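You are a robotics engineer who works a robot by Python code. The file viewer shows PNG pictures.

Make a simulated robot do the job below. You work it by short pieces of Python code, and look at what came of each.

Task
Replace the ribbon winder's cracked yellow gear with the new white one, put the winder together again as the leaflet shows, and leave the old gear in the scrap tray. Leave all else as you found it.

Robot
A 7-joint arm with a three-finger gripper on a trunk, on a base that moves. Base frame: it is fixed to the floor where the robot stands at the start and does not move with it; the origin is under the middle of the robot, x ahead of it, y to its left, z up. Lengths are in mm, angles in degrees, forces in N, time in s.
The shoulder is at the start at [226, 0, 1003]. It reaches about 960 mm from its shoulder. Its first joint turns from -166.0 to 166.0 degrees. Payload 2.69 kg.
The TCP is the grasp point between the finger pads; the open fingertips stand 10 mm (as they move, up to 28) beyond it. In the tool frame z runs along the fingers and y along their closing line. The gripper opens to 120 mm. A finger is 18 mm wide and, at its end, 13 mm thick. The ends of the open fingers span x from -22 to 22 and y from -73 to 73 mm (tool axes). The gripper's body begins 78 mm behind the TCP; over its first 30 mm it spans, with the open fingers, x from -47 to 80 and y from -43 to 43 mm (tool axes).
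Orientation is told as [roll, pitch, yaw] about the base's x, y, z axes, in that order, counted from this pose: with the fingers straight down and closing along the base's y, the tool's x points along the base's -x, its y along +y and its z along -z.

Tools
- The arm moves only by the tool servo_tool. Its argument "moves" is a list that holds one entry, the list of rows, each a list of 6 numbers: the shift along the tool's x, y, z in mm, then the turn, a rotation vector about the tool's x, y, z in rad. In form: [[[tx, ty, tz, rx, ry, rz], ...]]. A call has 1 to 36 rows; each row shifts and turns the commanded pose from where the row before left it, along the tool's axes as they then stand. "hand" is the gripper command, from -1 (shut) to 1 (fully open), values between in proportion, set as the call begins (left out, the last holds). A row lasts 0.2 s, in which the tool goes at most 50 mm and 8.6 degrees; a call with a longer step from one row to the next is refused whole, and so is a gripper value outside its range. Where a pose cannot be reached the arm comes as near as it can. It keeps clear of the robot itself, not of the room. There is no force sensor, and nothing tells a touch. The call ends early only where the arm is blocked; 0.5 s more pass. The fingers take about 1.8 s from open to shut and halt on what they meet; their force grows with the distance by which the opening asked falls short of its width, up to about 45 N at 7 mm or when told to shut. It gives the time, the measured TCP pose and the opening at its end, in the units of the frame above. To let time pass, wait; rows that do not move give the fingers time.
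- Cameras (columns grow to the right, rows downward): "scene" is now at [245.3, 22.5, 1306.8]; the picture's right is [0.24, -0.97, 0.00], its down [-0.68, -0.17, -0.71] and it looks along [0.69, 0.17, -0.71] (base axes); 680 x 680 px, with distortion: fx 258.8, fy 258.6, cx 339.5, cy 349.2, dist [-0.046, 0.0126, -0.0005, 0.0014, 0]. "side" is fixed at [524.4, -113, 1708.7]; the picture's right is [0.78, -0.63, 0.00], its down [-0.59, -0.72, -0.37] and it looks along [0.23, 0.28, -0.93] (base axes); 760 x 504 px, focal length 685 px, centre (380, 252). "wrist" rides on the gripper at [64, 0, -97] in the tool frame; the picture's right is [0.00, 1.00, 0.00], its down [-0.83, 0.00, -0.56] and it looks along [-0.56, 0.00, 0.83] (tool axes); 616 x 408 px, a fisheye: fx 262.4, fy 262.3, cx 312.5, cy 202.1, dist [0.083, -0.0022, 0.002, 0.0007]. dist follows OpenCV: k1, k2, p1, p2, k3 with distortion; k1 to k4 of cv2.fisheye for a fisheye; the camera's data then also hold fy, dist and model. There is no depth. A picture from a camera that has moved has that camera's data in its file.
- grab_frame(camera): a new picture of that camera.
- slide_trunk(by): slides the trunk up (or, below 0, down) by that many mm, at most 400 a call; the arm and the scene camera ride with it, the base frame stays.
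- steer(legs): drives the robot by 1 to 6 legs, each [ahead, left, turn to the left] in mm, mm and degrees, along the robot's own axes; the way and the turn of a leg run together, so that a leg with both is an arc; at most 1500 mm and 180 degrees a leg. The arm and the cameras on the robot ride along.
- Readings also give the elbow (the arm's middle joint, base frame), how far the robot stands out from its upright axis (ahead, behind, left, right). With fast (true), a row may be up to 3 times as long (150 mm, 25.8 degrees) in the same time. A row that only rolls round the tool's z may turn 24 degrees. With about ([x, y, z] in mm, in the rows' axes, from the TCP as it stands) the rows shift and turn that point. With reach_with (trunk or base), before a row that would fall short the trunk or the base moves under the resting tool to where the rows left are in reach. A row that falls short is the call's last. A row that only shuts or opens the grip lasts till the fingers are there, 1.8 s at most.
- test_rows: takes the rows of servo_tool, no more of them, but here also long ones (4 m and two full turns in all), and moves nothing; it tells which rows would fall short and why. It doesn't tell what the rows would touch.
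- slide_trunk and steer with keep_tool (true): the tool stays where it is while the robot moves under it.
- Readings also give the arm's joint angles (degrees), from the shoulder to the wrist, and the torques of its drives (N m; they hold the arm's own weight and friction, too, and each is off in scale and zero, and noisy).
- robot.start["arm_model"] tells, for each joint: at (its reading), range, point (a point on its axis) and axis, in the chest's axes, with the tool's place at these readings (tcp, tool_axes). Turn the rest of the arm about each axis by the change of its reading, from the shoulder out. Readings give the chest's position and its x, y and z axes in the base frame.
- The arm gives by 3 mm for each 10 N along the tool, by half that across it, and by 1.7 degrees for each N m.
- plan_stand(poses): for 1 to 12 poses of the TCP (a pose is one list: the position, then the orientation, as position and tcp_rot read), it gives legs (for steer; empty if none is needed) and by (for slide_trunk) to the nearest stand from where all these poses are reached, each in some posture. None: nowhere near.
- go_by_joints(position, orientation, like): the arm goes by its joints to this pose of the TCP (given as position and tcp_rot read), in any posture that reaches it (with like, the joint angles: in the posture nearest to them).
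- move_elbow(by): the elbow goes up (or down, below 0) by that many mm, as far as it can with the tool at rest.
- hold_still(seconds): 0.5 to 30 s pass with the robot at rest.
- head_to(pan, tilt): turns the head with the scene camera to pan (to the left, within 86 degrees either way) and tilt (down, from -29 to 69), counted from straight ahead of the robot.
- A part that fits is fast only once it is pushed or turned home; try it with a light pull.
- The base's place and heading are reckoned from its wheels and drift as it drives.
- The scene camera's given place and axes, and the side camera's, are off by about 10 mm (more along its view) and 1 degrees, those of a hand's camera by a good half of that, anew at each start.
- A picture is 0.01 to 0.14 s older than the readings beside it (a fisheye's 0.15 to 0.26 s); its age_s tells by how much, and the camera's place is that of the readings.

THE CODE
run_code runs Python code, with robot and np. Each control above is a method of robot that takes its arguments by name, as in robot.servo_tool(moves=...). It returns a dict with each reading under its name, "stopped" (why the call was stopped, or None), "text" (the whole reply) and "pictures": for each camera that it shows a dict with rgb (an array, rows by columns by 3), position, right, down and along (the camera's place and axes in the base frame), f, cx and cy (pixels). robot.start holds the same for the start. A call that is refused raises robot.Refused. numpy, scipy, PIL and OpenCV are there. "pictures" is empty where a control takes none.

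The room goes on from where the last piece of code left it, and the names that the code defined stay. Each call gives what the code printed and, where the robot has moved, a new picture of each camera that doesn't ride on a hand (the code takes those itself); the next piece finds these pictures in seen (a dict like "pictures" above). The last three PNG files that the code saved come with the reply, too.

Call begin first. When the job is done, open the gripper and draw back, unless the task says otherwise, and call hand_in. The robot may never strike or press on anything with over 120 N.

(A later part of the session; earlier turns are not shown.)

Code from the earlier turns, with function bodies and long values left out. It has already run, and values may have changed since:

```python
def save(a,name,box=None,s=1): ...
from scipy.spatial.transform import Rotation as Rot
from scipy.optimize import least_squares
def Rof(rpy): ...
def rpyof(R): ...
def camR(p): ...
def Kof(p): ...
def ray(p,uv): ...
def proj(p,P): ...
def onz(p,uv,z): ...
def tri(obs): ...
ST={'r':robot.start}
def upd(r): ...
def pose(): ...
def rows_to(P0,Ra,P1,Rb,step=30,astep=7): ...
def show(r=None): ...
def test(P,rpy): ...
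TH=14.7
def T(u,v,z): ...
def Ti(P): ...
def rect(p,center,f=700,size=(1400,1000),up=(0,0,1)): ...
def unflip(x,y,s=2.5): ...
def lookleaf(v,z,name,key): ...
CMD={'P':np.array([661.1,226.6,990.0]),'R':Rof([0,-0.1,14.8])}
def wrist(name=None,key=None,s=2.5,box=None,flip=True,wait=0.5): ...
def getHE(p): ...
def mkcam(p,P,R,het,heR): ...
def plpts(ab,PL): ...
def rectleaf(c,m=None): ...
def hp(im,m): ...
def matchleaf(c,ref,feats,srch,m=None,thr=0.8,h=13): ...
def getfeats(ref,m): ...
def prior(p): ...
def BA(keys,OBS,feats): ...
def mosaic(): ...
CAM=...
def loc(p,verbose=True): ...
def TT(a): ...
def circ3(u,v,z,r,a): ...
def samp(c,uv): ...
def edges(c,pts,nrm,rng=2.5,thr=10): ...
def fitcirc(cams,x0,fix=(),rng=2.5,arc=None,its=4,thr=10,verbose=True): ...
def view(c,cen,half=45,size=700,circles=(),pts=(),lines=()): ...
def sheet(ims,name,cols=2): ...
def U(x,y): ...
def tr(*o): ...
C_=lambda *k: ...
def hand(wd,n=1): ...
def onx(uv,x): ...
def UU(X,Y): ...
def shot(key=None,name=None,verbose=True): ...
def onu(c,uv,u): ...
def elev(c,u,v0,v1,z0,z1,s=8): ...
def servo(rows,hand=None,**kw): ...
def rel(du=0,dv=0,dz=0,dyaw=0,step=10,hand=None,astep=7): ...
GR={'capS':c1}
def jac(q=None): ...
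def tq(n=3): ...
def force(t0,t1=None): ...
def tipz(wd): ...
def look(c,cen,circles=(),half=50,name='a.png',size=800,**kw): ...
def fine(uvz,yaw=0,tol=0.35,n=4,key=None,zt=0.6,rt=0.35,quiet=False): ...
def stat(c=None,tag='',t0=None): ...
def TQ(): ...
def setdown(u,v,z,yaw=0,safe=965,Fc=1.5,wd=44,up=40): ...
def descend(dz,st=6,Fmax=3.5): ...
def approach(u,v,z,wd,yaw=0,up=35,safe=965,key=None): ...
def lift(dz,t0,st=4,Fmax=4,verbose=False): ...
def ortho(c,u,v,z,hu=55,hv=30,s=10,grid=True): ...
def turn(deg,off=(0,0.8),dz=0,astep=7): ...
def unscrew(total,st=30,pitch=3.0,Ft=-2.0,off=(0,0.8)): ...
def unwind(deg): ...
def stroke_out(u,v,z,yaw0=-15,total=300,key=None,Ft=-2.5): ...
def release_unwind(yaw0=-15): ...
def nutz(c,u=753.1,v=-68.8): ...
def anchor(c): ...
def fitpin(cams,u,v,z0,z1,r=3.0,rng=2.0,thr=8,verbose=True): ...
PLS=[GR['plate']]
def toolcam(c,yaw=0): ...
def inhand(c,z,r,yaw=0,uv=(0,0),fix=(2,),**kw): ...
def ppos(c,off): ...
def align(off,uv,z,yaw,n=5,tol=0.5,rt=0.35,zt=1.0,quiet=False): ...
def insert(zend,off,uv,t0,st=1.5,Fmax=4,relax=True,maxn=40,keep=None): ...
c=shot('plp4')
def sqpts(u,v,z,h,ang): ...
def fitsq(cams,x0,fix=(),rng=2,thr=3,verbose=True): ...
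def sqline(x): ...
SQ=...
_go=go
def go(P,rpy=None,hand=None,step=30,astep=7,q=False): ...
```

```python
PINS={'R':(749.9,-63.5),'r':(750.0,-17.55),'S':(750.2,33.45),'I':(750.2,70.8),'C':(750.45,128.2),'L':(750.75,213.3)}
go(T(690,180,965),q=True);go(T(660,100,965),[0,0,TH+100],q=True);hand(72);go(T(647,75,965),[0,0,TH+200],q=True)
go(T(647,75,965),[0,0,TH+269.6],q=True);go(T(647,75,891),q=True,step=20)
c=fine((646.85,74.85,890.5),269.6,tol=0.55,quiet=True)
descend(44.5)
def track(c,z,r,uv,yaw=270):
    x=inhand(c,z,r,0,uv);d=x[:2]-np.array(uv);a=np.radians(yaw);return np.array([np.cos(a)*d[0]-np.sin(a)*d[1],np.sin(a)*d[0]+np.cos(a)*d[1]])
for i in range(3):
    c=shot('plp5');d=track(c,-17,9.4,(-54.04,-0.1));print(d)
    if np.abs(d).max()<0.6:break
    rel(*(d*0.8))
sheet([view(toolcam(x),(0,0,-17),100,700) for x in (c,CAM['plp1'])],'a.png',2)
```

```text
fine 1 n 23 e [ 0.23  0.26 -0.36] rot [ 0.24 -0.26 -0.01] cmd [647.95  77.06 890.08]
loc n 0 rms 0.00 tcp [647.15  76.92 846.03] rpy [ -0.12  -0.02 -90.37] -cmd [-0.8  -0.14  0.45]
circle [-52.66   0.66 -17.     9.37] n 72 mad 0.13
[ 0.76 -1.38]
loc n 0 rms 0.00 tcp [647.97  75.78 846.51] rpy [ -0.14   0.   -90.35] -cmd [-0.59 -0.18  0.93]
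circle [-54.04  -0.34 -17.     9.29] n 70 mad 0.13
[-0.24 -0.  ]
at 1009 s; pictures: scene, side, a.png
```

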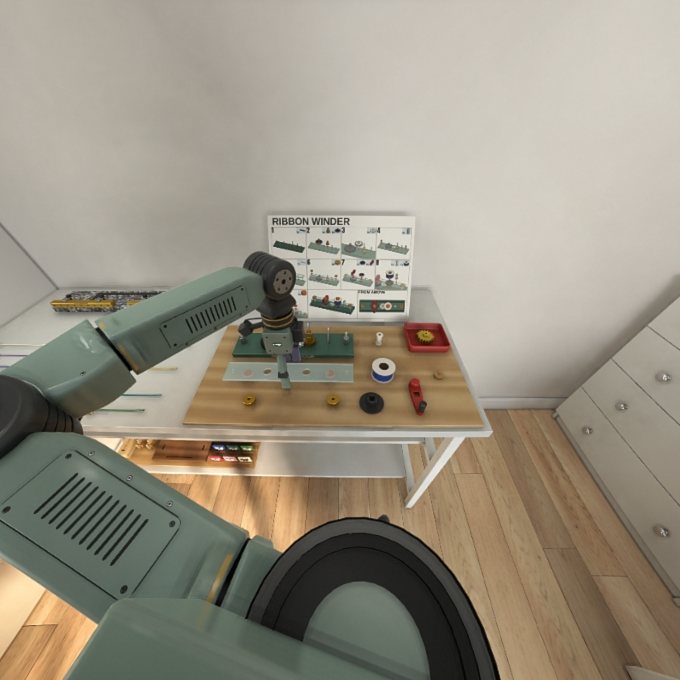

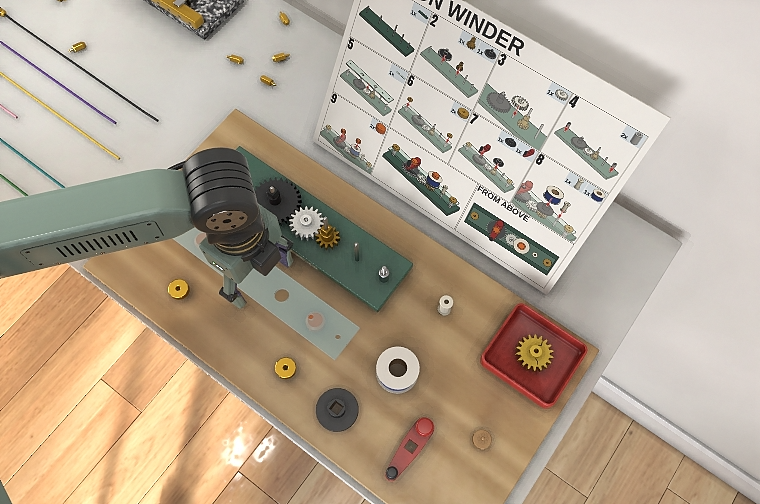

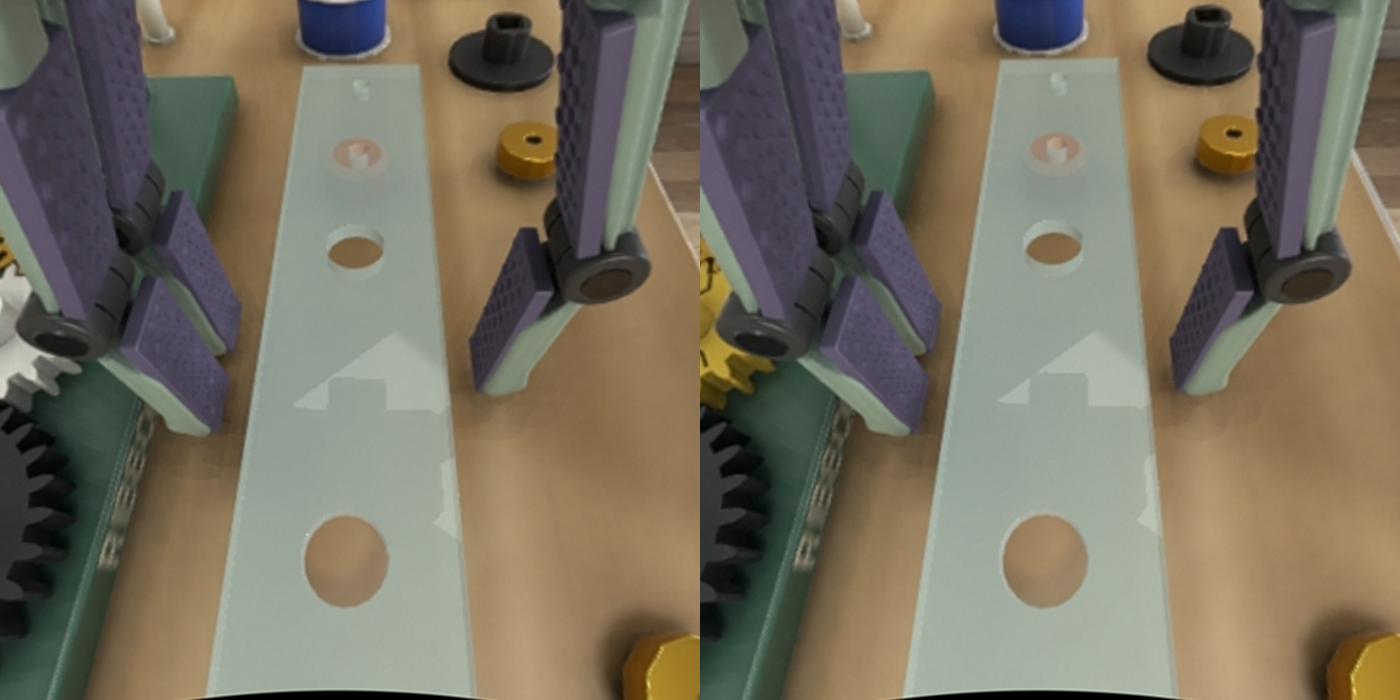

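```python
rel(dz=-0.8);t0=tq(1);hand(46,2);stat(tag='grip',t0=t0)
lift(10,t0,5);go(CMD['P']+[0,0,80],q=True,step=12)
go(T(751,77,937),[0,0,TH+269.85],q=True,step=15);c=shot('plh')
def platefit(c,x0=(0,0,0,0,0)):
    tc=toolcam(c);x=np.array(x0,float)
    def model(x):
        P=[];Tn=[]
        a=np.linspace(0,2*np.pi,40,endpoint=False)
        P.append(np.c_[-54+9.4*np.cos(a),9.4*np.sin(a),a*0]);Tn.append(np.c_[-np.sin(a),np.cos(a),a*0])
        s=np.r_[np.arange(-85,-28,3),np.arange(30,150,4)]
        for y in(-27,27):P.append(np.c_[s,s*0+y,s*0]);Tn.append(np.c_[s*0+1,s*0,s*0])
        s=np.arange(-22,23,3.);P.append(np.c_[s*0+154.5,s,s*0]);Tn.append(np.c_[s*0,s*0+1,s*0])
        R=Rot.from_euler('yz',x[3:5],degrees=True).as_matrix()
        return TT(np.vstack(P)@R.T+[x[0],x[1],x[2]-17]),TT(np.vstack(Tn)@R.T)
    for it in range(4):
        P,Tn=model(x);p0=proj(tc,P);t=proj(tc,P+0.1*Tn)-p0;nr=np.c_[t[:,1],-t[:,0]];nr/=np.linalg.norm(nr,axis=1)[:,None]
        e,ok=edges(tc,p0,nr,2.5 if it<2 else 1.2,6)
        s=least_squares(lambda x:((proj(tc,model(x)[0])-e)*nr).sum(1)[ok],x,loss='cauchy',f_scale=0.3);x=s.x
    print('plate',x,ok.sum(),np.median(np.abs(s.fun)).round(2));return x
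for x in (c,PLS[-1],PLS[-2],PLS[5],CAM['plp0']):platefit(x)
sheet([view(toolcam(x),(30,0,-17),90,800) for x in (c,PLS[-1])],'a.png',2)
```

```text
grip n 0 true [647.88  75.73 845.67] t-c [-0.68 -0.24  0.89] rpy [ -0.12   0.   -90.36] w 54.2 F [ 0.17 -0.02 -0.16]
loc n 40 rms 0.06 tcp [749.3   74.89 937.93] rpy [ -0.36  -0.11 -90.4 ] -cmd [-1.7  -2.11  0.93]
plate [ 0.1   0.06 -0.44  0.13 -0.05] 147 0.19
plate [-0.02  0.06 -0.45 -0.12 -0.03] 147 0.17
plate [-0.04  0.05 -0.41 -0.12 -0.05] 146 0.18
plate [-0.03  0.05 -0.33 -0.09 -0.06] 147 0.18
plate [-0.03  0.06 -0.37 -0.1  -0.01] 145 0.18
at 1017 s; pictures: scene, side, a.png
```

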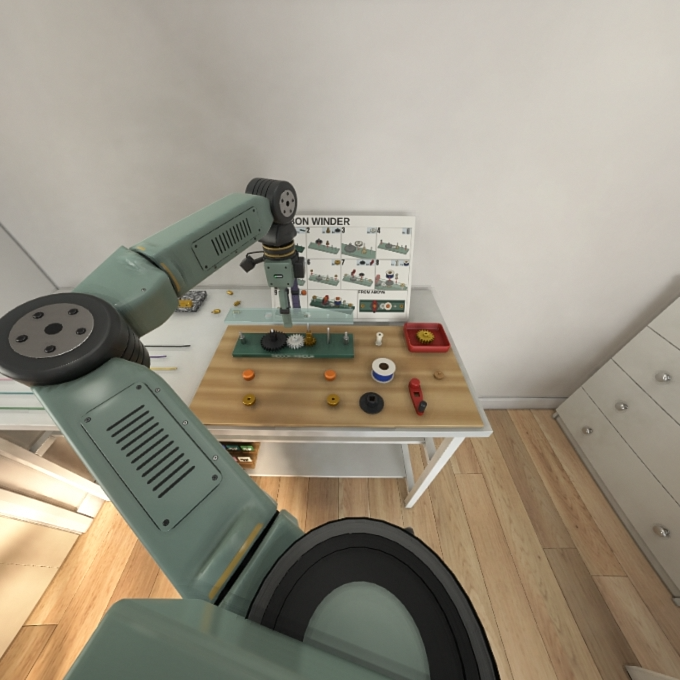

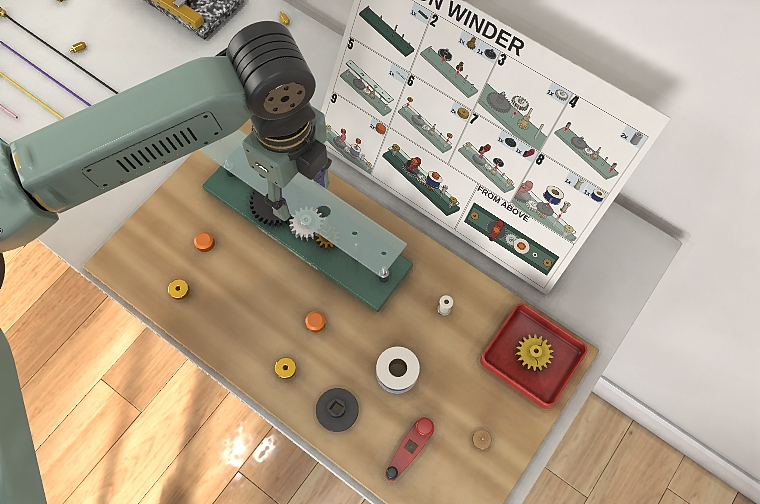

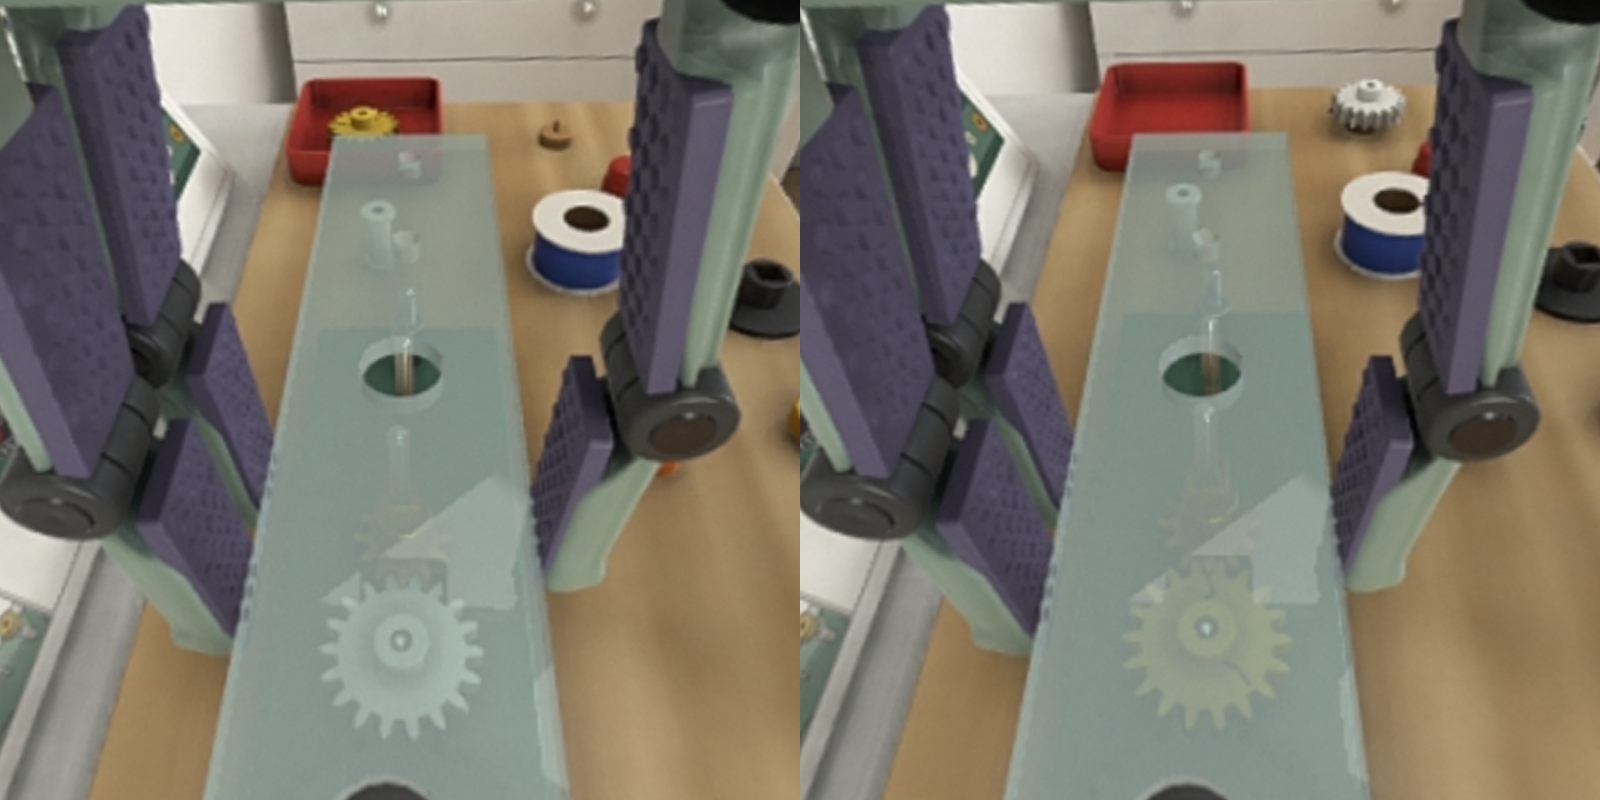

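```python
def micro(d,th=5.):
    dt=CMD['R'].T@T(d[0],d[1],0);a=np.radians(th);M=np.array([[np.cos(a)-1,-np.sin(a)],[np.sin(a),np.cos(a)-1]])
    m=np.round(np.linalg.solve(M,dt[:2]));Z=[0]*6
    if not m.any():return
    servo([[0,0,0,0,0,a],Z,[m[0],m[1],0,0,0,0],Z,[0,0,0,0,0,-a],Z,[-m[0],-m[1],0,0,0,0],Z])
def microyaw(dy):
    a=np.radians(5);b=np.radians(np.round(-dy/a*2)/2);Z=[0]*6
    if b==0:return
    servo([[0,0,0,a,0,0],Z,[0,0,0,0,b,0],Z,[0,0,0,-a,0,0],Z,[0,0,0,0,-b,0],Z])
def talign(off,uv,yaw,n=6,tol=0.22,yt=0.3,rt=0.35,rp=(0,0),domicro=True):
    for i in range(n):
        c=shot(verbose=False);e=np.array(uv)-ppos(c,off)[:2];er=np.degrees(c['R'].T@Rot.from_matrix(Rof([rp[0],rp[1],TH+yaw])@c['R'].T).as_rotvec())
        print(' talign',i,'n',c['n'],'e',e,'rot(tool)',er,'z %.1f'%Ti(c['P'])[2])
        if c['n']<6: raise RuntimeError('no leaflet')
        if (np.abs(e).max()<tol and np.abs(er[:2]).max()<rt and abs(er[2])<yt) or i==n-1:break
        k=np.where(np.abs(er)>[rt,rt,max(yt,0.33)],np.round(er*2)/2,0)
        et=c['R'].T@T(e[0],e[1],0);m=np.where(np.abs(et[:2])>0.62,np.round(et[:2]),0)
        if k.any() or m.any(): servo([[m[0],m[1],0,*[float(v) for v in np.radians(k)]]])
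        elif abs(er[2])>=yt: microyaw(-er[2])
        elif domicro: micro(e)
        else: break
    return c
offP=(0,0,20);old=np.array([ppos(x,offP)[:2] for x in PLS[:6]]);print(old,[rpyof(x['R']).round(2) for x in PLS[:3]])
uvP=old.mean(0)+[-2.9,4.55+0.1];print(uvP)
c=talign(offP,uvP,269.86,yt=0.1,n=8,rp=(0,0.05))
```

```text
[[753.11  70.01]
 [753.06  70.84]
 [753.09  70.84]
 [753.22  71.04]
 [753.2   70.93]
 [752.56  70.96]] [array([  0.1 ,   0.08, -75.54]), array([  0.03,   0.11, -75.53]), array([  0.08,   0.12, -75.51])]
[750.14  75.42]
 talign 0 n 40 e [1.04 0.59] rot(tool) [-0.36  0.16 -0.25] z 938.0
 talign 1 n 39 e [-0.09 -0.45] rot(tool) [ 0.12  0.17 -0.25] z 937.6
 talign 2 n 40 e [-1.   -0.39] rot(tool) [0.16 0.24 0.05] z 938.1
 talign 3 n 39 e [-0.11 -0.56] rot(tool) [ 0.13 -0.25  0.04] z 937.7
 talign 4 n 39 e [-0.2  -0.02] rot(tool) [ 0.05 -0.17  0.04] z 936.9
at 1024 s; pictures: scene, side
```

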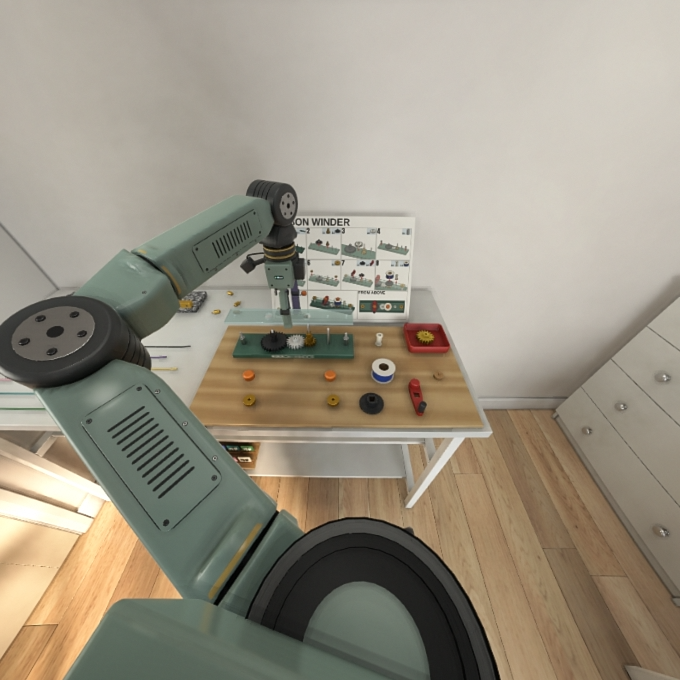

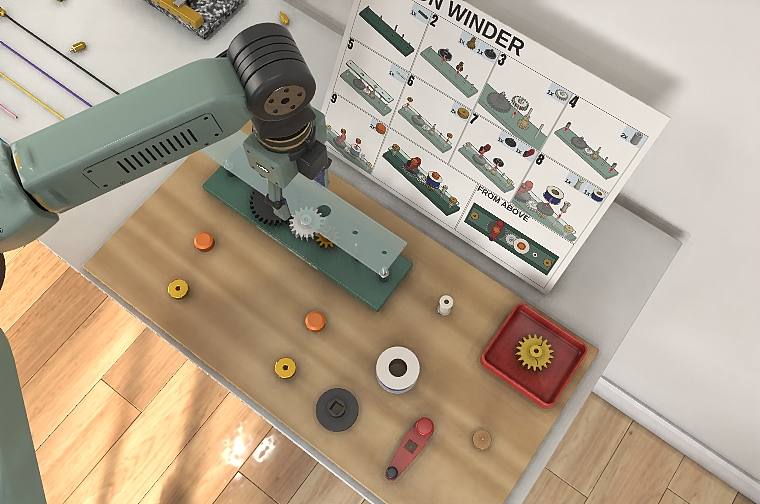

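```python
def tdown(d): return servo([[0,0,float(d)/np.ceil(abs(d)/4),0,0,0]]*int(np.ceil(abs(d)/4)))
def insert(zend,off,uv,t0,st=2,Fmax=4,keep=None,maxn=50,fix=True):
    c=None;z=Ti(CMD['P'])[2]
    for i in range(maxn):
        tdown(st);c=shot(verbose=False);F=force(t0);e=np.array(uv)-ppos(c,off)[:2];z=Ti(c['P'])[2]
        if keep is not None:keep.append(c)
        print('  z %.1f'%z,'e',e,'F',F.round(1),'n',c['n'],'rpy',rpyof(c['R'])-[0,0,TH],'tq7',TQ()[6])
        if F[2]>Fmax or z<zend:break
        if np.abs(F[:2]).max()>3:
            ft=CMD['R'].T@T(F[0],F[1],0);m=np.where(np.abs(ft[:2])>3,np.sign(ft[:2]),0)
            if m.any():servo([[m[0],m[1],0,0,0,0]]);print('   yield',m)
        elif fix and c['n']>=6:
            et=c['R'].T@T(e[0],e[1],0);m=np.where(np.abs(et[:2])>0.68,np.round(et[:2]),0)
            if m.any():servo([[m[0],m[1],0,0,0,0]]);print('   fix',m)
    return c,F
t0=tq(2);PS=[]
c,F=insert(910,offP,uvP,t0,st=5,keep=PS,Fmax=3)
if F[2]<3:c,F=insert(891,offP,uvP,t0,st=2,keep=PS,Fmax=3)
sheet([view(x,(750,60,865),85,800) for x in (PS[5],PS[-1])],'a.png',2)
```

```text
z 932.3 e [0.53 0.7 ] F [-0.2  0.1  0.1] n 36 rpy [  0.04   0.23 -90.1 ] tq7 -0.05
   fix [1. 0.]
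  z 927.5 e [ 0.39 -0.48] F [ 0.1  0.  -0.7] n 35 rpy [  0.06   0.22 -90.1 ] tq7 -0.03
  z 922.0 e [ 0.15 -0.3 ] F [ 0.1  0.1 -0.5] n 33 rpy [  0.03   0.24 -90.1 ] tq7 -0.05
  z 917.1 e [ 0.   -1.37] F [0.  0.3 0.1] n 30 rpy [  0.08   0.22 -90.1 ] tq7 -0.05
   fix [-1.  0.]
  z 912.1 e [0.29 0.11] F [ 0.3  0.3 -0.2] n 30 rpy [  0.07   0.23 -90.1 ] tq7 -0.04
  z 907.2 e [ 0.16 -0.9 ] F [ 0.4  0.2 -0.4] n 29 rpy [  0.07   0.24 -90.09] tq7 -0.04
  z 905.4 e [0.04 0.08] F [ 0.3  0.3 -0.4] n 28 rpy [  0.07   0.24 -90.09] tq7 -0.05
  z 903.0 e [0.03 0.07] F [ 0.4  0.3 -0.5] n 27 rpy [  0.09   0.25 -90.09] tq7 -0.05
  z 901.0 e [0.39 0.19] F [ 0.5  0.2 -0.7] n 27 rpy [  0.1    0.24 -90.09] tq7 -0.06
  z 898.9 e [0.64 0.29] F [ 0.6  0.2 -0.6] n 26 rpy [  0.07   0.25 -90.08] tq7 -0.06
  z 896.9 e [1.01 0.39] F [ 1.4  0.5 -0.6] n 26 rpy [  0.13   0.2  -90.  ] tq7 0.0
   fix [0. 1.]
  z 895.4 e [-0.18  0.42] F [ 0.6  0.4 -0.7] n 25 rpy [  0.1    0.24 -90.08] tq7 -0.05
  z 893.5 e [-0.26  0.47] F [ 0.4  0.4 -0.6] n 26 rpy [  0.11   0.23 -90.08] tq7 -0.03
  z 891.1 e [-0.27  0.46] F [ 0.4  0.3 -0.5] n 25 rpy [  0.11   0.24 -90.08] tq7 -0.04
  z 889.3 e [-0.39  0.37] F [ 0.5  0.2 -0.4] n 26 rpy [  0.1    0.23 -90.11] tq7 -0.04
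at 1043 s; pictures: scene, side, a.png
```

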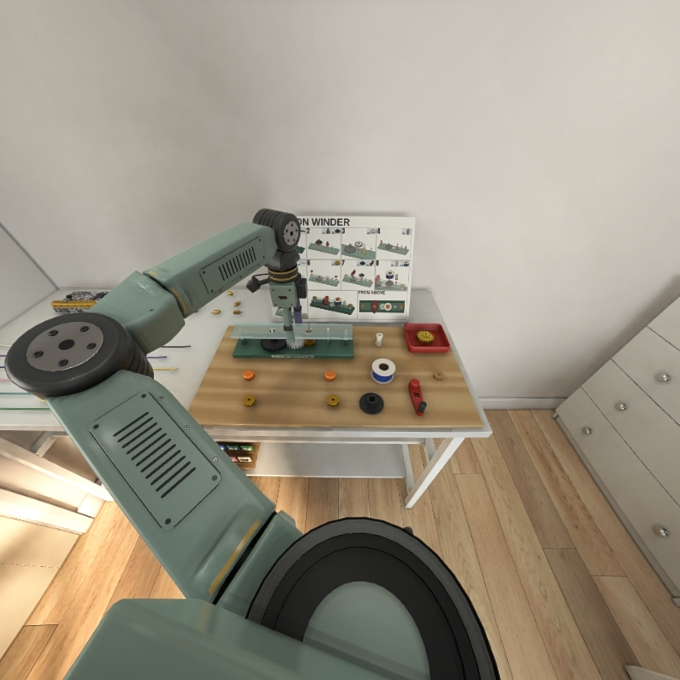

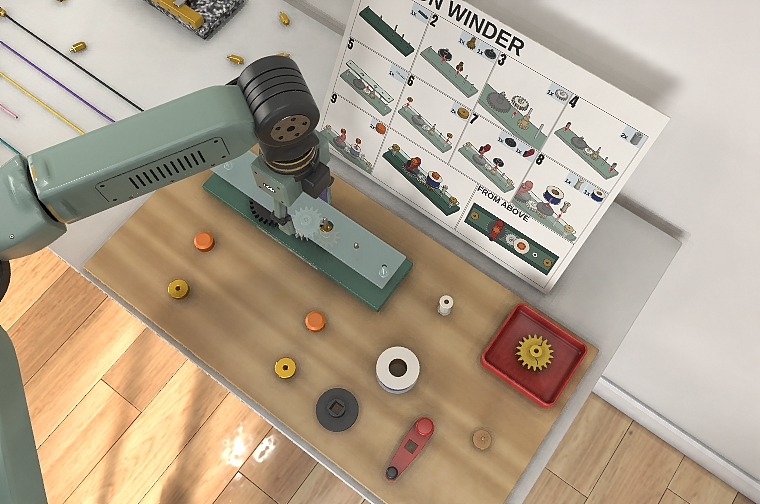

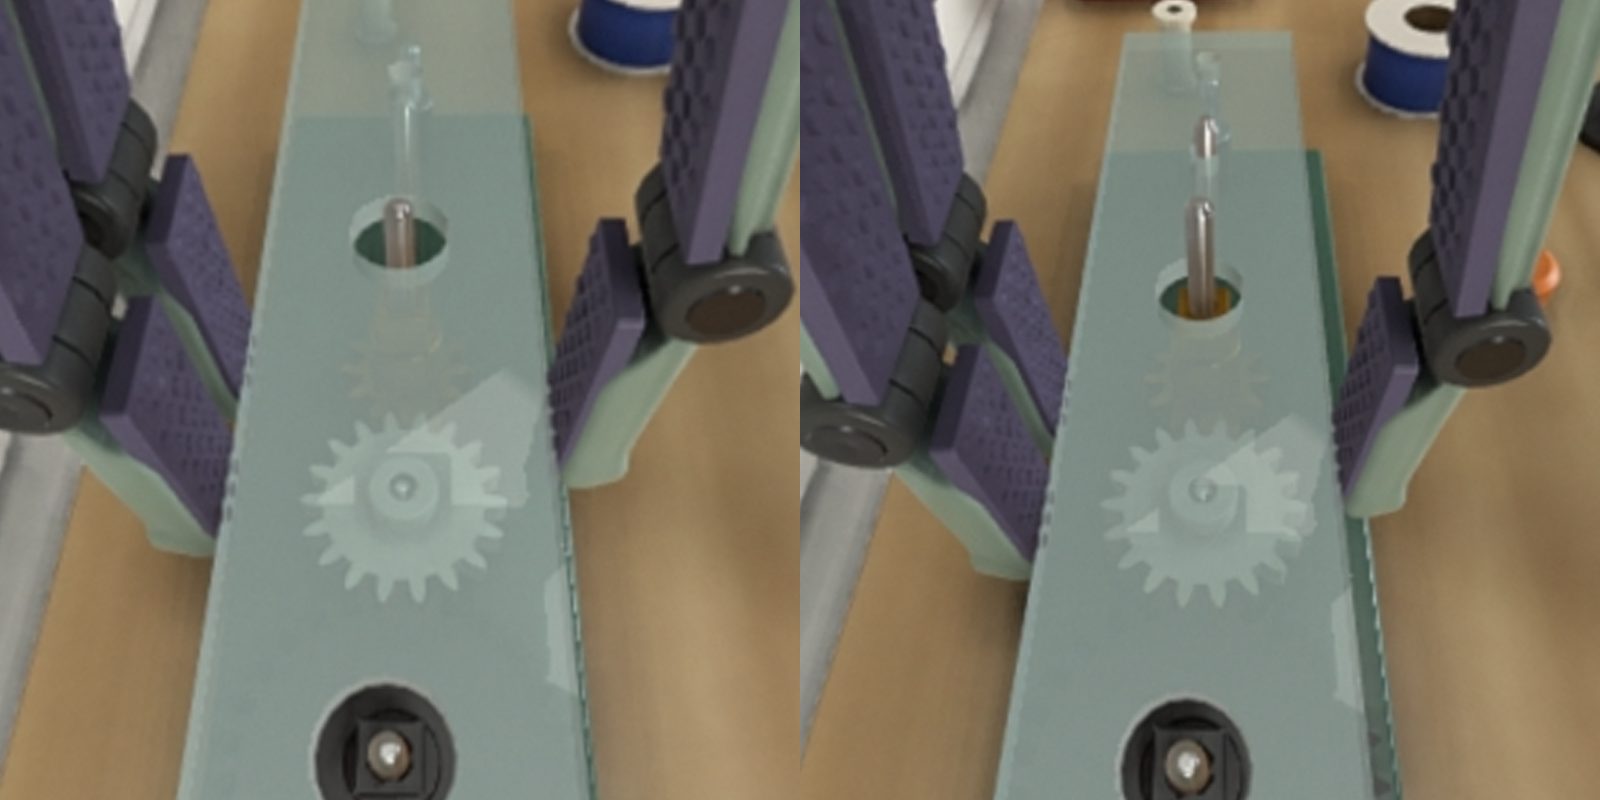

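```python
c,F=insert(867,offP,uvP,t0,st=1.5,keep=PS,Fmax=3.5)
platefit(c)
sheet([view(x,(750,60,865),85,800) for x in (PS[-1],)]+[view(PLS[0],(752.9,55.4,865),85,800)],'a.png',2)
```

```text
z 887.7 e [-0.35  0.45] F [ 0.4  0.3 -0.4] n 25 rpy [  0.16   0.24 -90.08] tq7 -0.03
  z 885.8 e [-0.5  -0.12] F [ 0.9  0.4 -1. ] n 23 rpy [  0.12   0.21 -90.12] tq7 -0.05
  z 884.3 e [-0.52 -0.02] F [ 0.6  0.4 -0.6] n 23 rpy [  0.17   0.21 -90.13] tq7 -0.04
  z 883.1 e [-0.57 -0.03] F [ 0.6  0.4 -0.8] n 22 rpy [  0.08   0.21 -90.15] tq7 -0.08
  z 881.3 e [-0.54 -0.06] F [ 0.7  0.4 -0.5] n 21 rpy [  0.22   0.19 -90.16] tq7 -0.08
  z 879.8 e [-0.57 -0.07] F [ 0.6  0.5 -0.9] n 21 rpy [  0.25   0.17 -90.16] tq7 -0.07
  z 878.3 e [-0.59 -0.13] F [ 0.6  0.4 -1. ] n 21 rpy [  0.25   0.16 -90.18] tq7 -0.1
  z 876.9 e [-0.64 -0.02] F [ 0.1  0.5 -0.2] n 20 rpy [  0.13   0.22 -90.17] tq7 -0.11
  z 876.3 e [-0.65 -0.05] F [ 0.6 -2.1  2.5] n 20 rpy [  0.22   0.04 -90.16] tq7 -0.08
  z 876.0 e [-0.61 -0.01] F [ 0.7 -0.6  4.6] n 20 rpy [  0.28  -0.09 -90.12] tq7 -0.08
plate [ 0.12  0.1  -0.45  0.14 -0.02] 148 0.19
at 1053 s; pictures: scene, side, a.png
```

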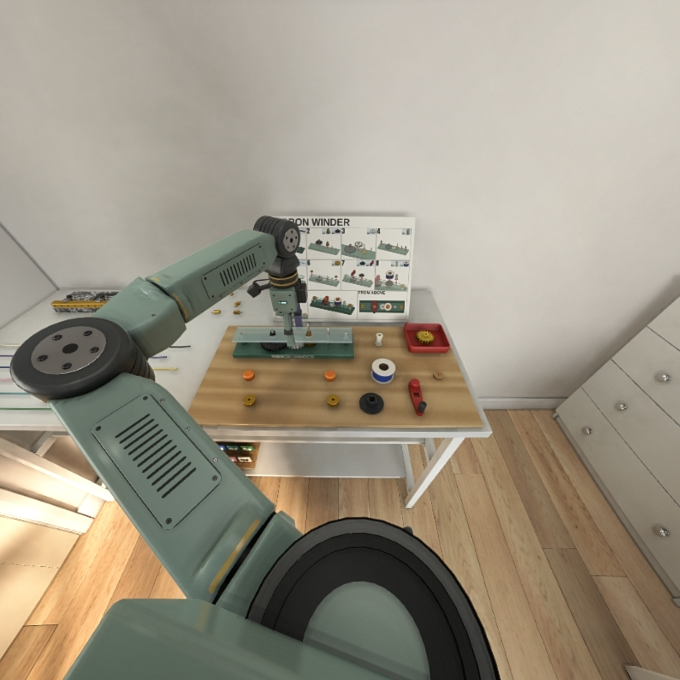

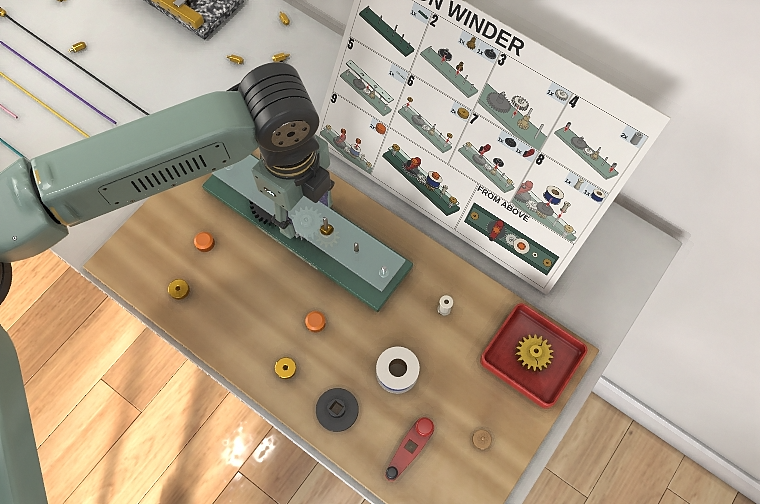

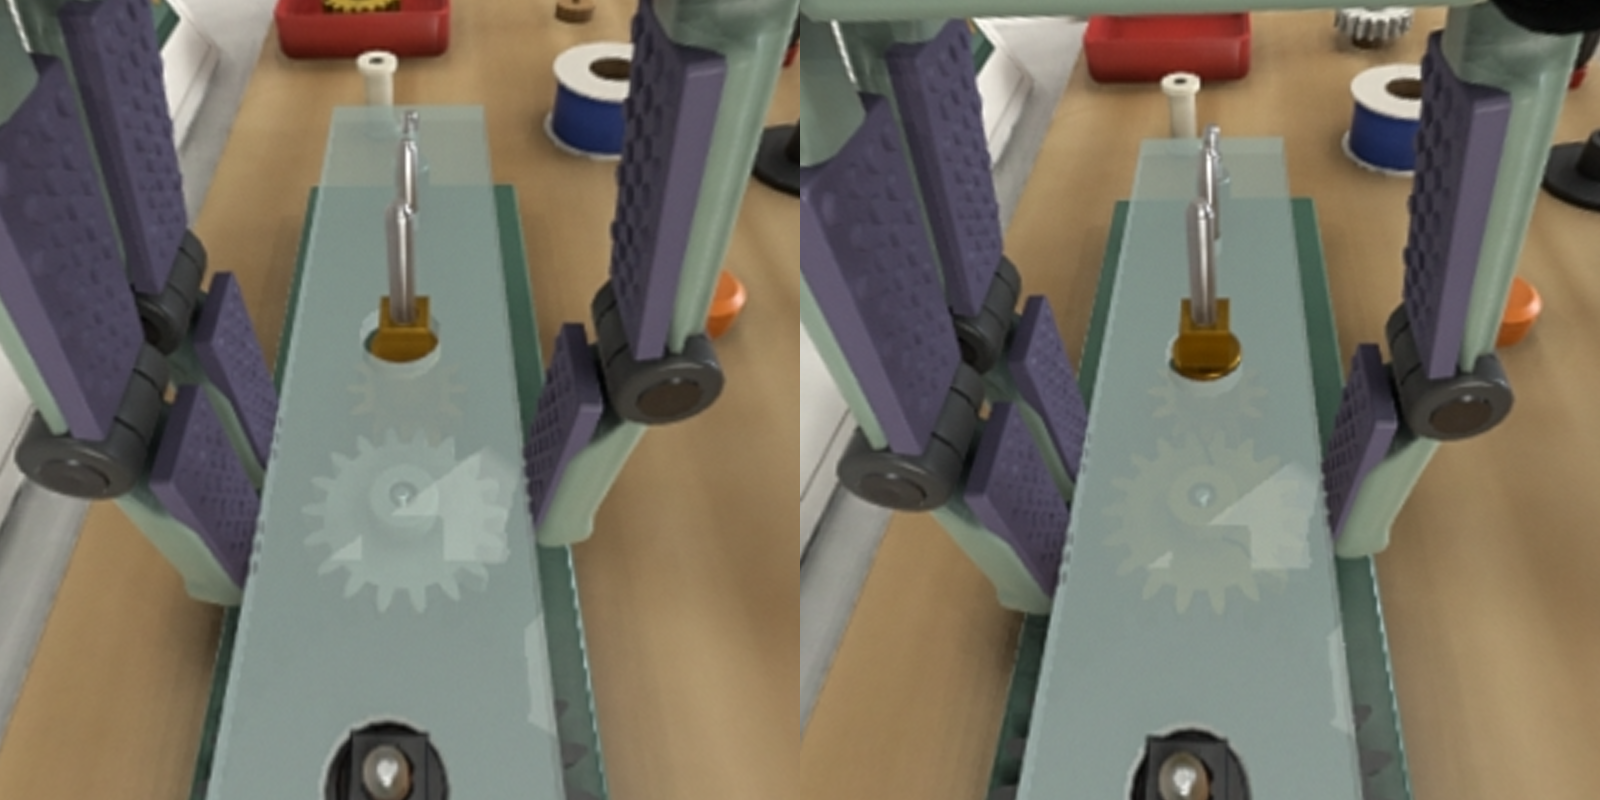

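```python
tdown(-3);servo([[0,-1,0,0,0,0]]);c=stat(t0=t0);print(uvP-ppos(c,offP)[:2])
c,F=insert(867,offP,uvP-[0.3,0],t0,st=1.5,keep=PS,Fmax=3.5)
sheet([view(x,(750,60,865),85,800) for x in (PS[-1],)]+[view(PLS[0],(752.9,55.4,865),85,800)],'a.png',2)
```

```text
n 21 true [749.69  75.58 876.84] t-c [-1.72 -0.9  -0.15] rpy [  0.27   0.21 -90.12] w 54.2 F [ 0.68 -0.1  -0.69]
[ 0.35 -0.24]
  z 875.6 e [-0.03 -0.19] F [ 1.   0.3 -1. ] n 20 rpy [  0.19   0.19 -90.12] tq7 -0.03
  z 874.4 e [ 0.26 -0.09] F [ 1.   0.5 -0.9] n 20 rpy [  0.22   0.21 -90.12] tq7 -0.05
  z 873.1 e [ 0.22 -0.04] F [ 0.7  0.5 -0.7] n 20 rpy [  0.18   0.22 -90.11] tq7 -0.05
  z 871.3 e [0.52 0.04] F [ 2.9  0.1 -0.5] n 19 rpy [  0.26   0.26 -90.21] tq7 -0.09
  z 870.0 e [ 0.24 -0.14] F [ 2.7 -1.1 -0.3] n 18 rpy [  0.2    0.06 -90.09] tq7 -0.28
  z 869.1 e [ 0.36 -0.02] F [2.5 0.2 1.3] n 18 rpy [  0.31  -0.07 -90.06] tq7 -0.29
  z 868.9 e [0.34 0.01] F [1.6 0.4 2.8] n 18 rpy [  0.36  -0.08 -90.05] tq7 -0.27
  z 868.9 e [ 0.32 -0.02] F [1.3 0.6 6.9] n 18 rpy [  0.4   -0.08 -90.06] tq7 -0.28
at 1062 s; pictures: scene, side, a.png
```

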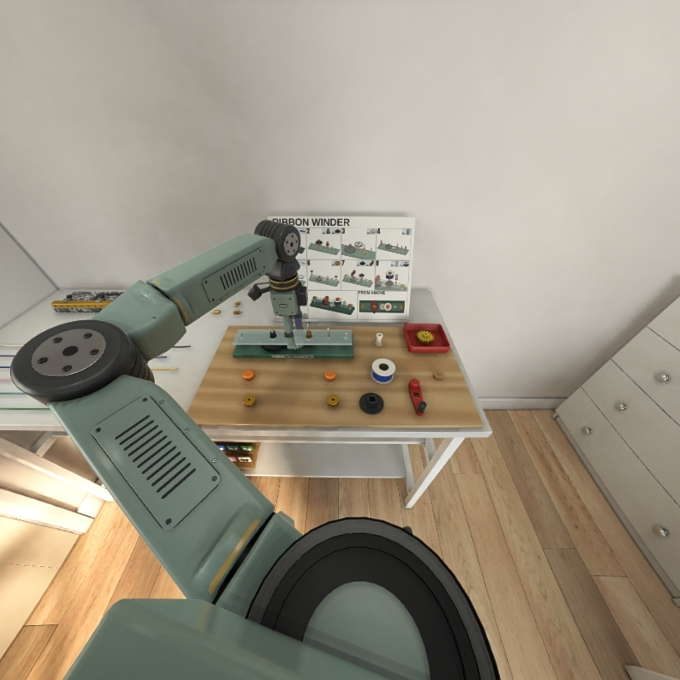

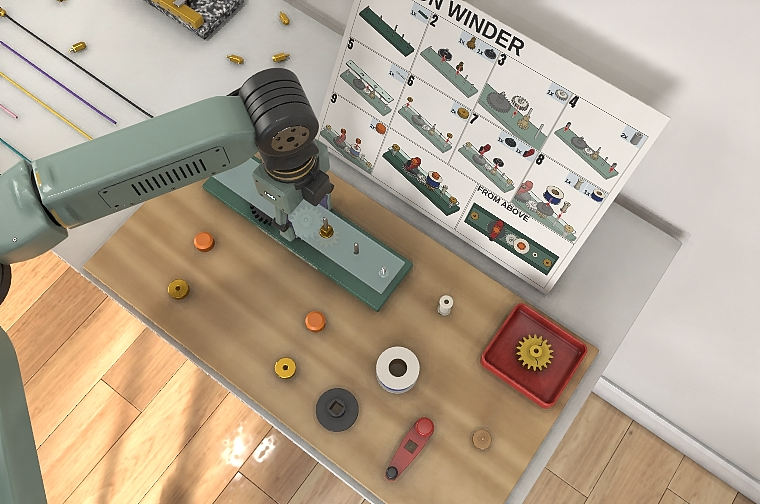

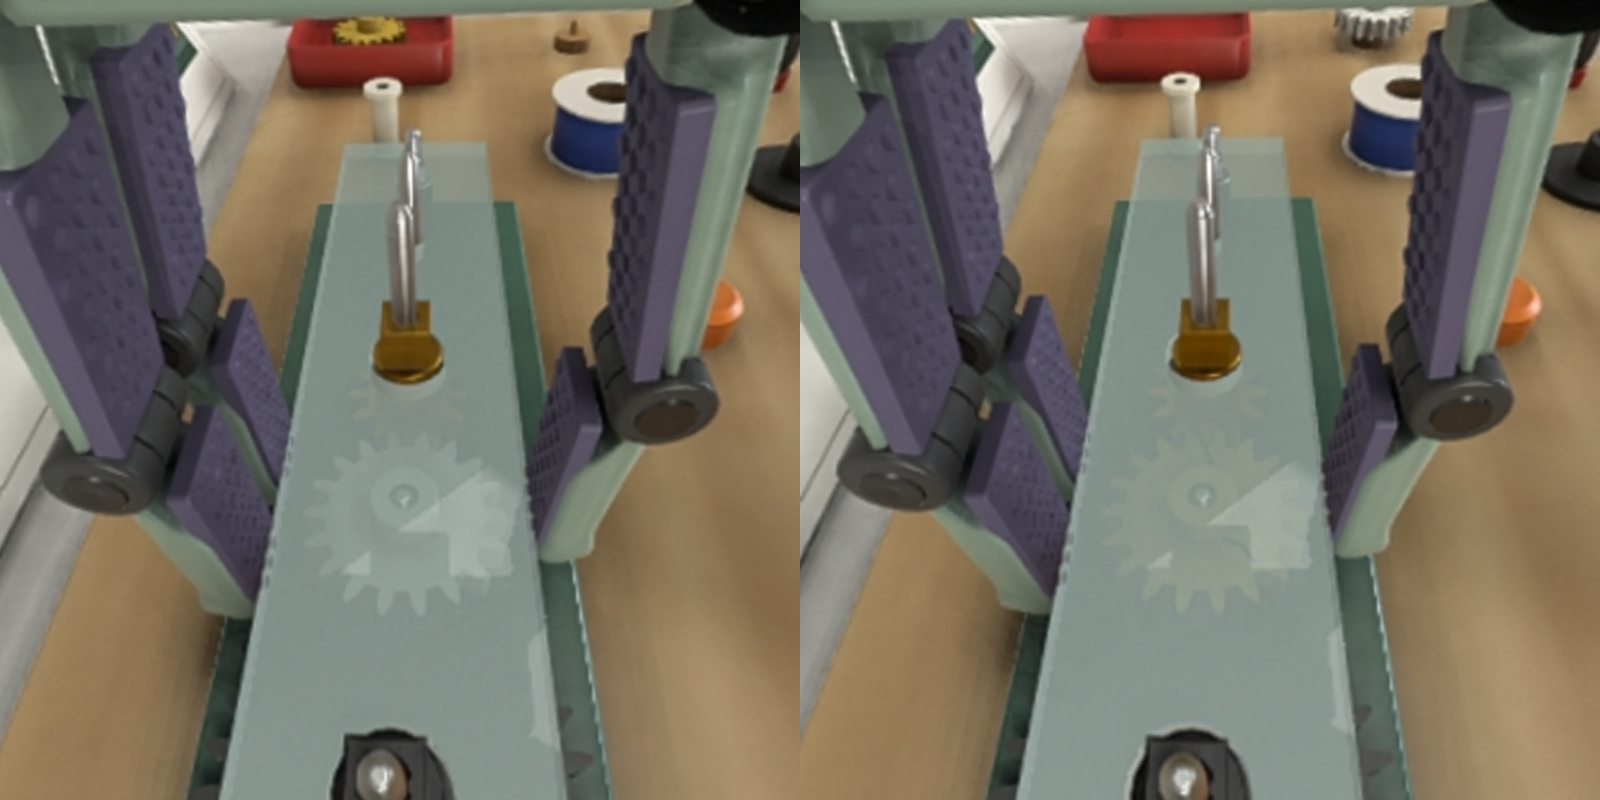

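```python
tdown(-2);hand(72);c=stat();platefit(c)
lift(30,TQ(),10);go(CMD['P']+[0,0,66],q=True,step=20)
go(T(680,20,965),[0,0,TH+135],q=True);hand(120);go(T(620,-30,965),[0,0,TH],q=True)
go(T(620,-34,900),q=True);shot('m0');go(T(570,-34,890),q=True);shot('m1');go(T(560,-90,890),q=True);shot('m2')
n=fitcirc(C_('m0','m1','m2'),(574.5,-34,822.5,3.3),rng=4)
d=fitsq(C_('m0','m1','m2'),(571,-119,827.5,6.5,0),rng=4)
sheet([ortho(CAM[k],574.5,-34,n[2],25,25,10) for k in ('m0','m1','m2')]+[view(CAM[k],d[:3],30,500,lines=[sqline(d)]) for k in ('m0','m1','m2')],'a.png',3)
```

```text
n 16 true [749.19  75.64 867.76] t-c [-2.31 -0.85  0.77] rpy [  0.25  -0.09 -90.11] w 72.0 F 
plate [ 0.21  0.33  0.95  0.15 -0.02] 138 0.17
loc n 22 rms 0.04 tcp [618.23 -34.14 899.71] rpy [ 0.13  0.41 -0.08] -cmd [-1.77 -0.14 -0.29]
loc n 10 rms 0.04 tcp [568.79 -33.77 890.93] rpy [ 0.13  0.09 -0.07] -cmd [-1.21  0.23  0.93]
loc n 6 rms 0.05 tcp [558.43 -91.65 890.55] rpy [ 0.08  0.17 -0.15] -cmd [-1.57 -1.65  0.55]
circle [572.82 -32.28 822.63   3.22] n 211 mad 0.15
square [ 570.78 -118.42  827.91    6.49   -0.6 ] n 101 mad 0.25
at 1082 s; pictures: scene, side, a.png
```

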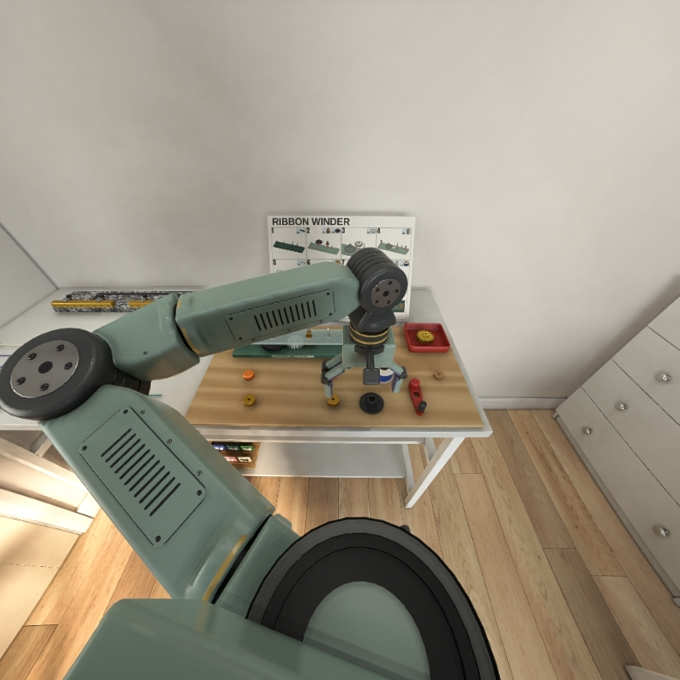

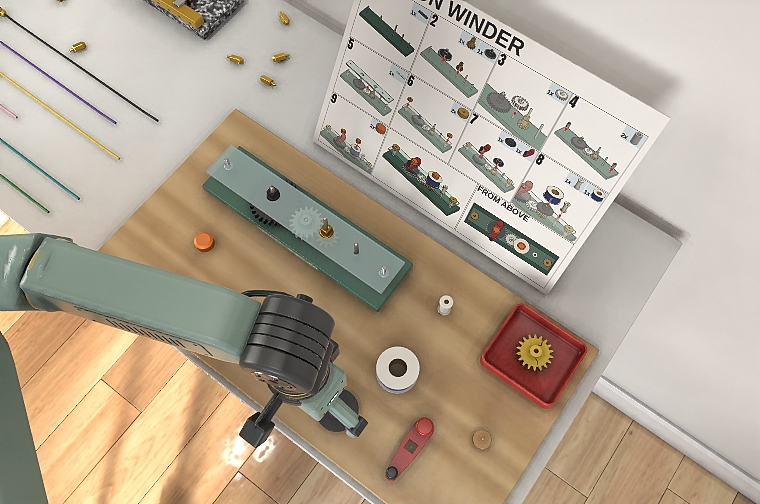

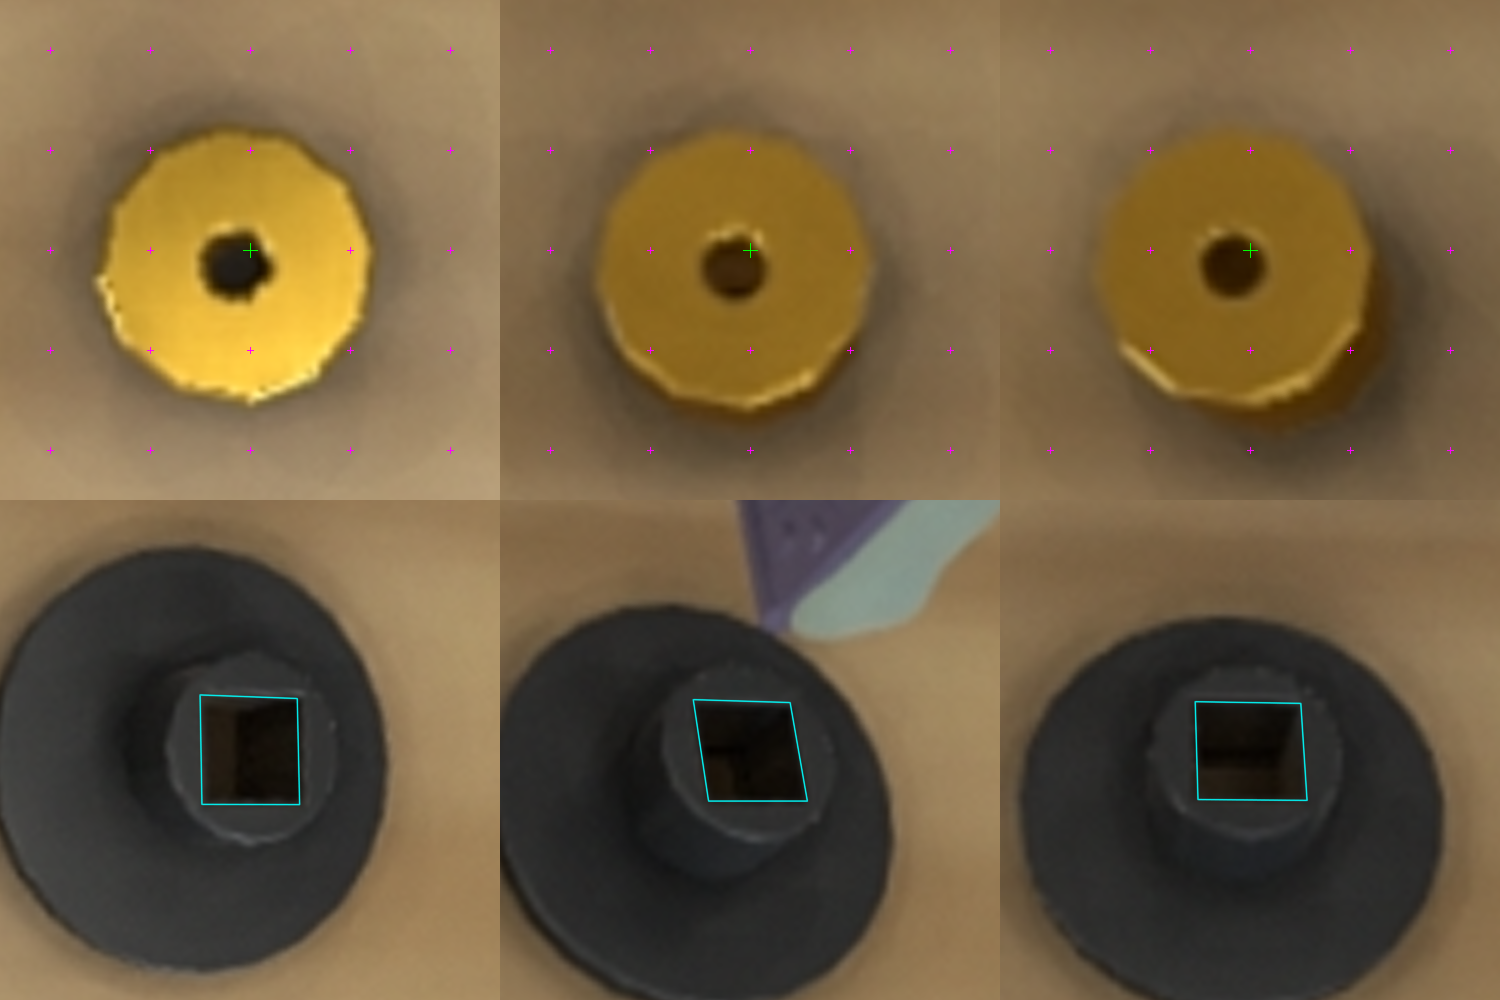

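```python
def pick(u,v,z,ztool,r,yaw,wd,gw,offy=0.6,up=50,thr=10,arc=None):
    cur=Ti(CMD['P'])
    if cur[2]<934: go(T(cur[0],cur[1],935),q=True,step=20)
    if abs(ST['r']['width']-wd)>1.5: hand(wd)
    o=Ti(Rof([0,0,TH+yaw])@np.array([0,offy,0]));tgt=np.array([u-o[0],v-o[1],z+up])
    go(T(tgt[0],tgt[1],max(940,Ti(CMD['P'])[2])),[0,0,TH+yaw],q=True);go(T(*tgt),q=True,step=18)
    fine(tgt,yaw,tol=0.6,zt=0.7,n=3,quiet=True);descend(up)
    for i in range(4):
        c=shot(verbose=False);x=inhand(c,ztool,r,0,(0,offy),rng=4,thr=thr,arc=arc);d=x[:2]-[0,offy];m=np.where(np.abs(d)>0.58,np.round(d),0)
        if not m.any() or np.abs(d).max()>5:break
        servo([[-m[0],m[1],0,0,0,0]])
    if np.abs(d).max()>1.2: raise RuntimeError('not centred')
    t0=tq(1);hand(gw,2);c=stat(tag='grip',t0=t0);return c,t0
c,t0=pick(572.8,-32.3,841.3,-18.7,3.3,19,44,20)
lift(10,t0,5);go(CMD['P']+[0,0,95],q=True,step=15)
go(T(700,-63,950),[0,0,TH+150],q=True);go(T(749.9,-63.5,940),[0,0,TH+285],q=True)
go(T(749.9,-63.5,903),q=True,step=10);c=shot('nrh2')
x=inhand(c,-18.7,3.3,0,(0,0.6));y=inhand(c,-18.7,3.3,0,(0,0.6),fix=());inhand(GR['nutR'],865.45-884.12,3.3,0,(0,0.6))
sheet([view(toolcam(k),(0,0,-25),35,600) for k in (c,GR['nutR'])],'a.png',2)
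```

```text
fine 2 n 19 e [-0.21  0.04 -0.41] rot [ 0.21 -0.21  0.19] cmd [574.29 -33.03 890.98]
circle [  0.06   1.23 -18.7    3.22] n 72 mad 0.13
circle [ -0.29   0.3  -18.7    3.21] n 72 mad 0.15
grip n 9 true [572.68 -32.19 841.46] t-c [-1.29 -0.1   0.48] rpy [-0.    0.24 18.81] w 26.0 F [-0.25  0.02  0.36]
loc n 29 rms 0.07 tcp [748.02 -64.53 902.28] rpy [ -0.31   0.07 -75.25] -cmd [-1.88 -1.03 -0.72]
circle [ -0.22   0.53 -18.7    3.19] n 72 mad 0.12
circle [  60.15    6.16 -125.77    6.31] n 72 mad 0.12
circle [ -0.02   0.24 -18.67   2.62] n 60 mad 0.18
at 1113 s; pictures: scene, side, a.png
```

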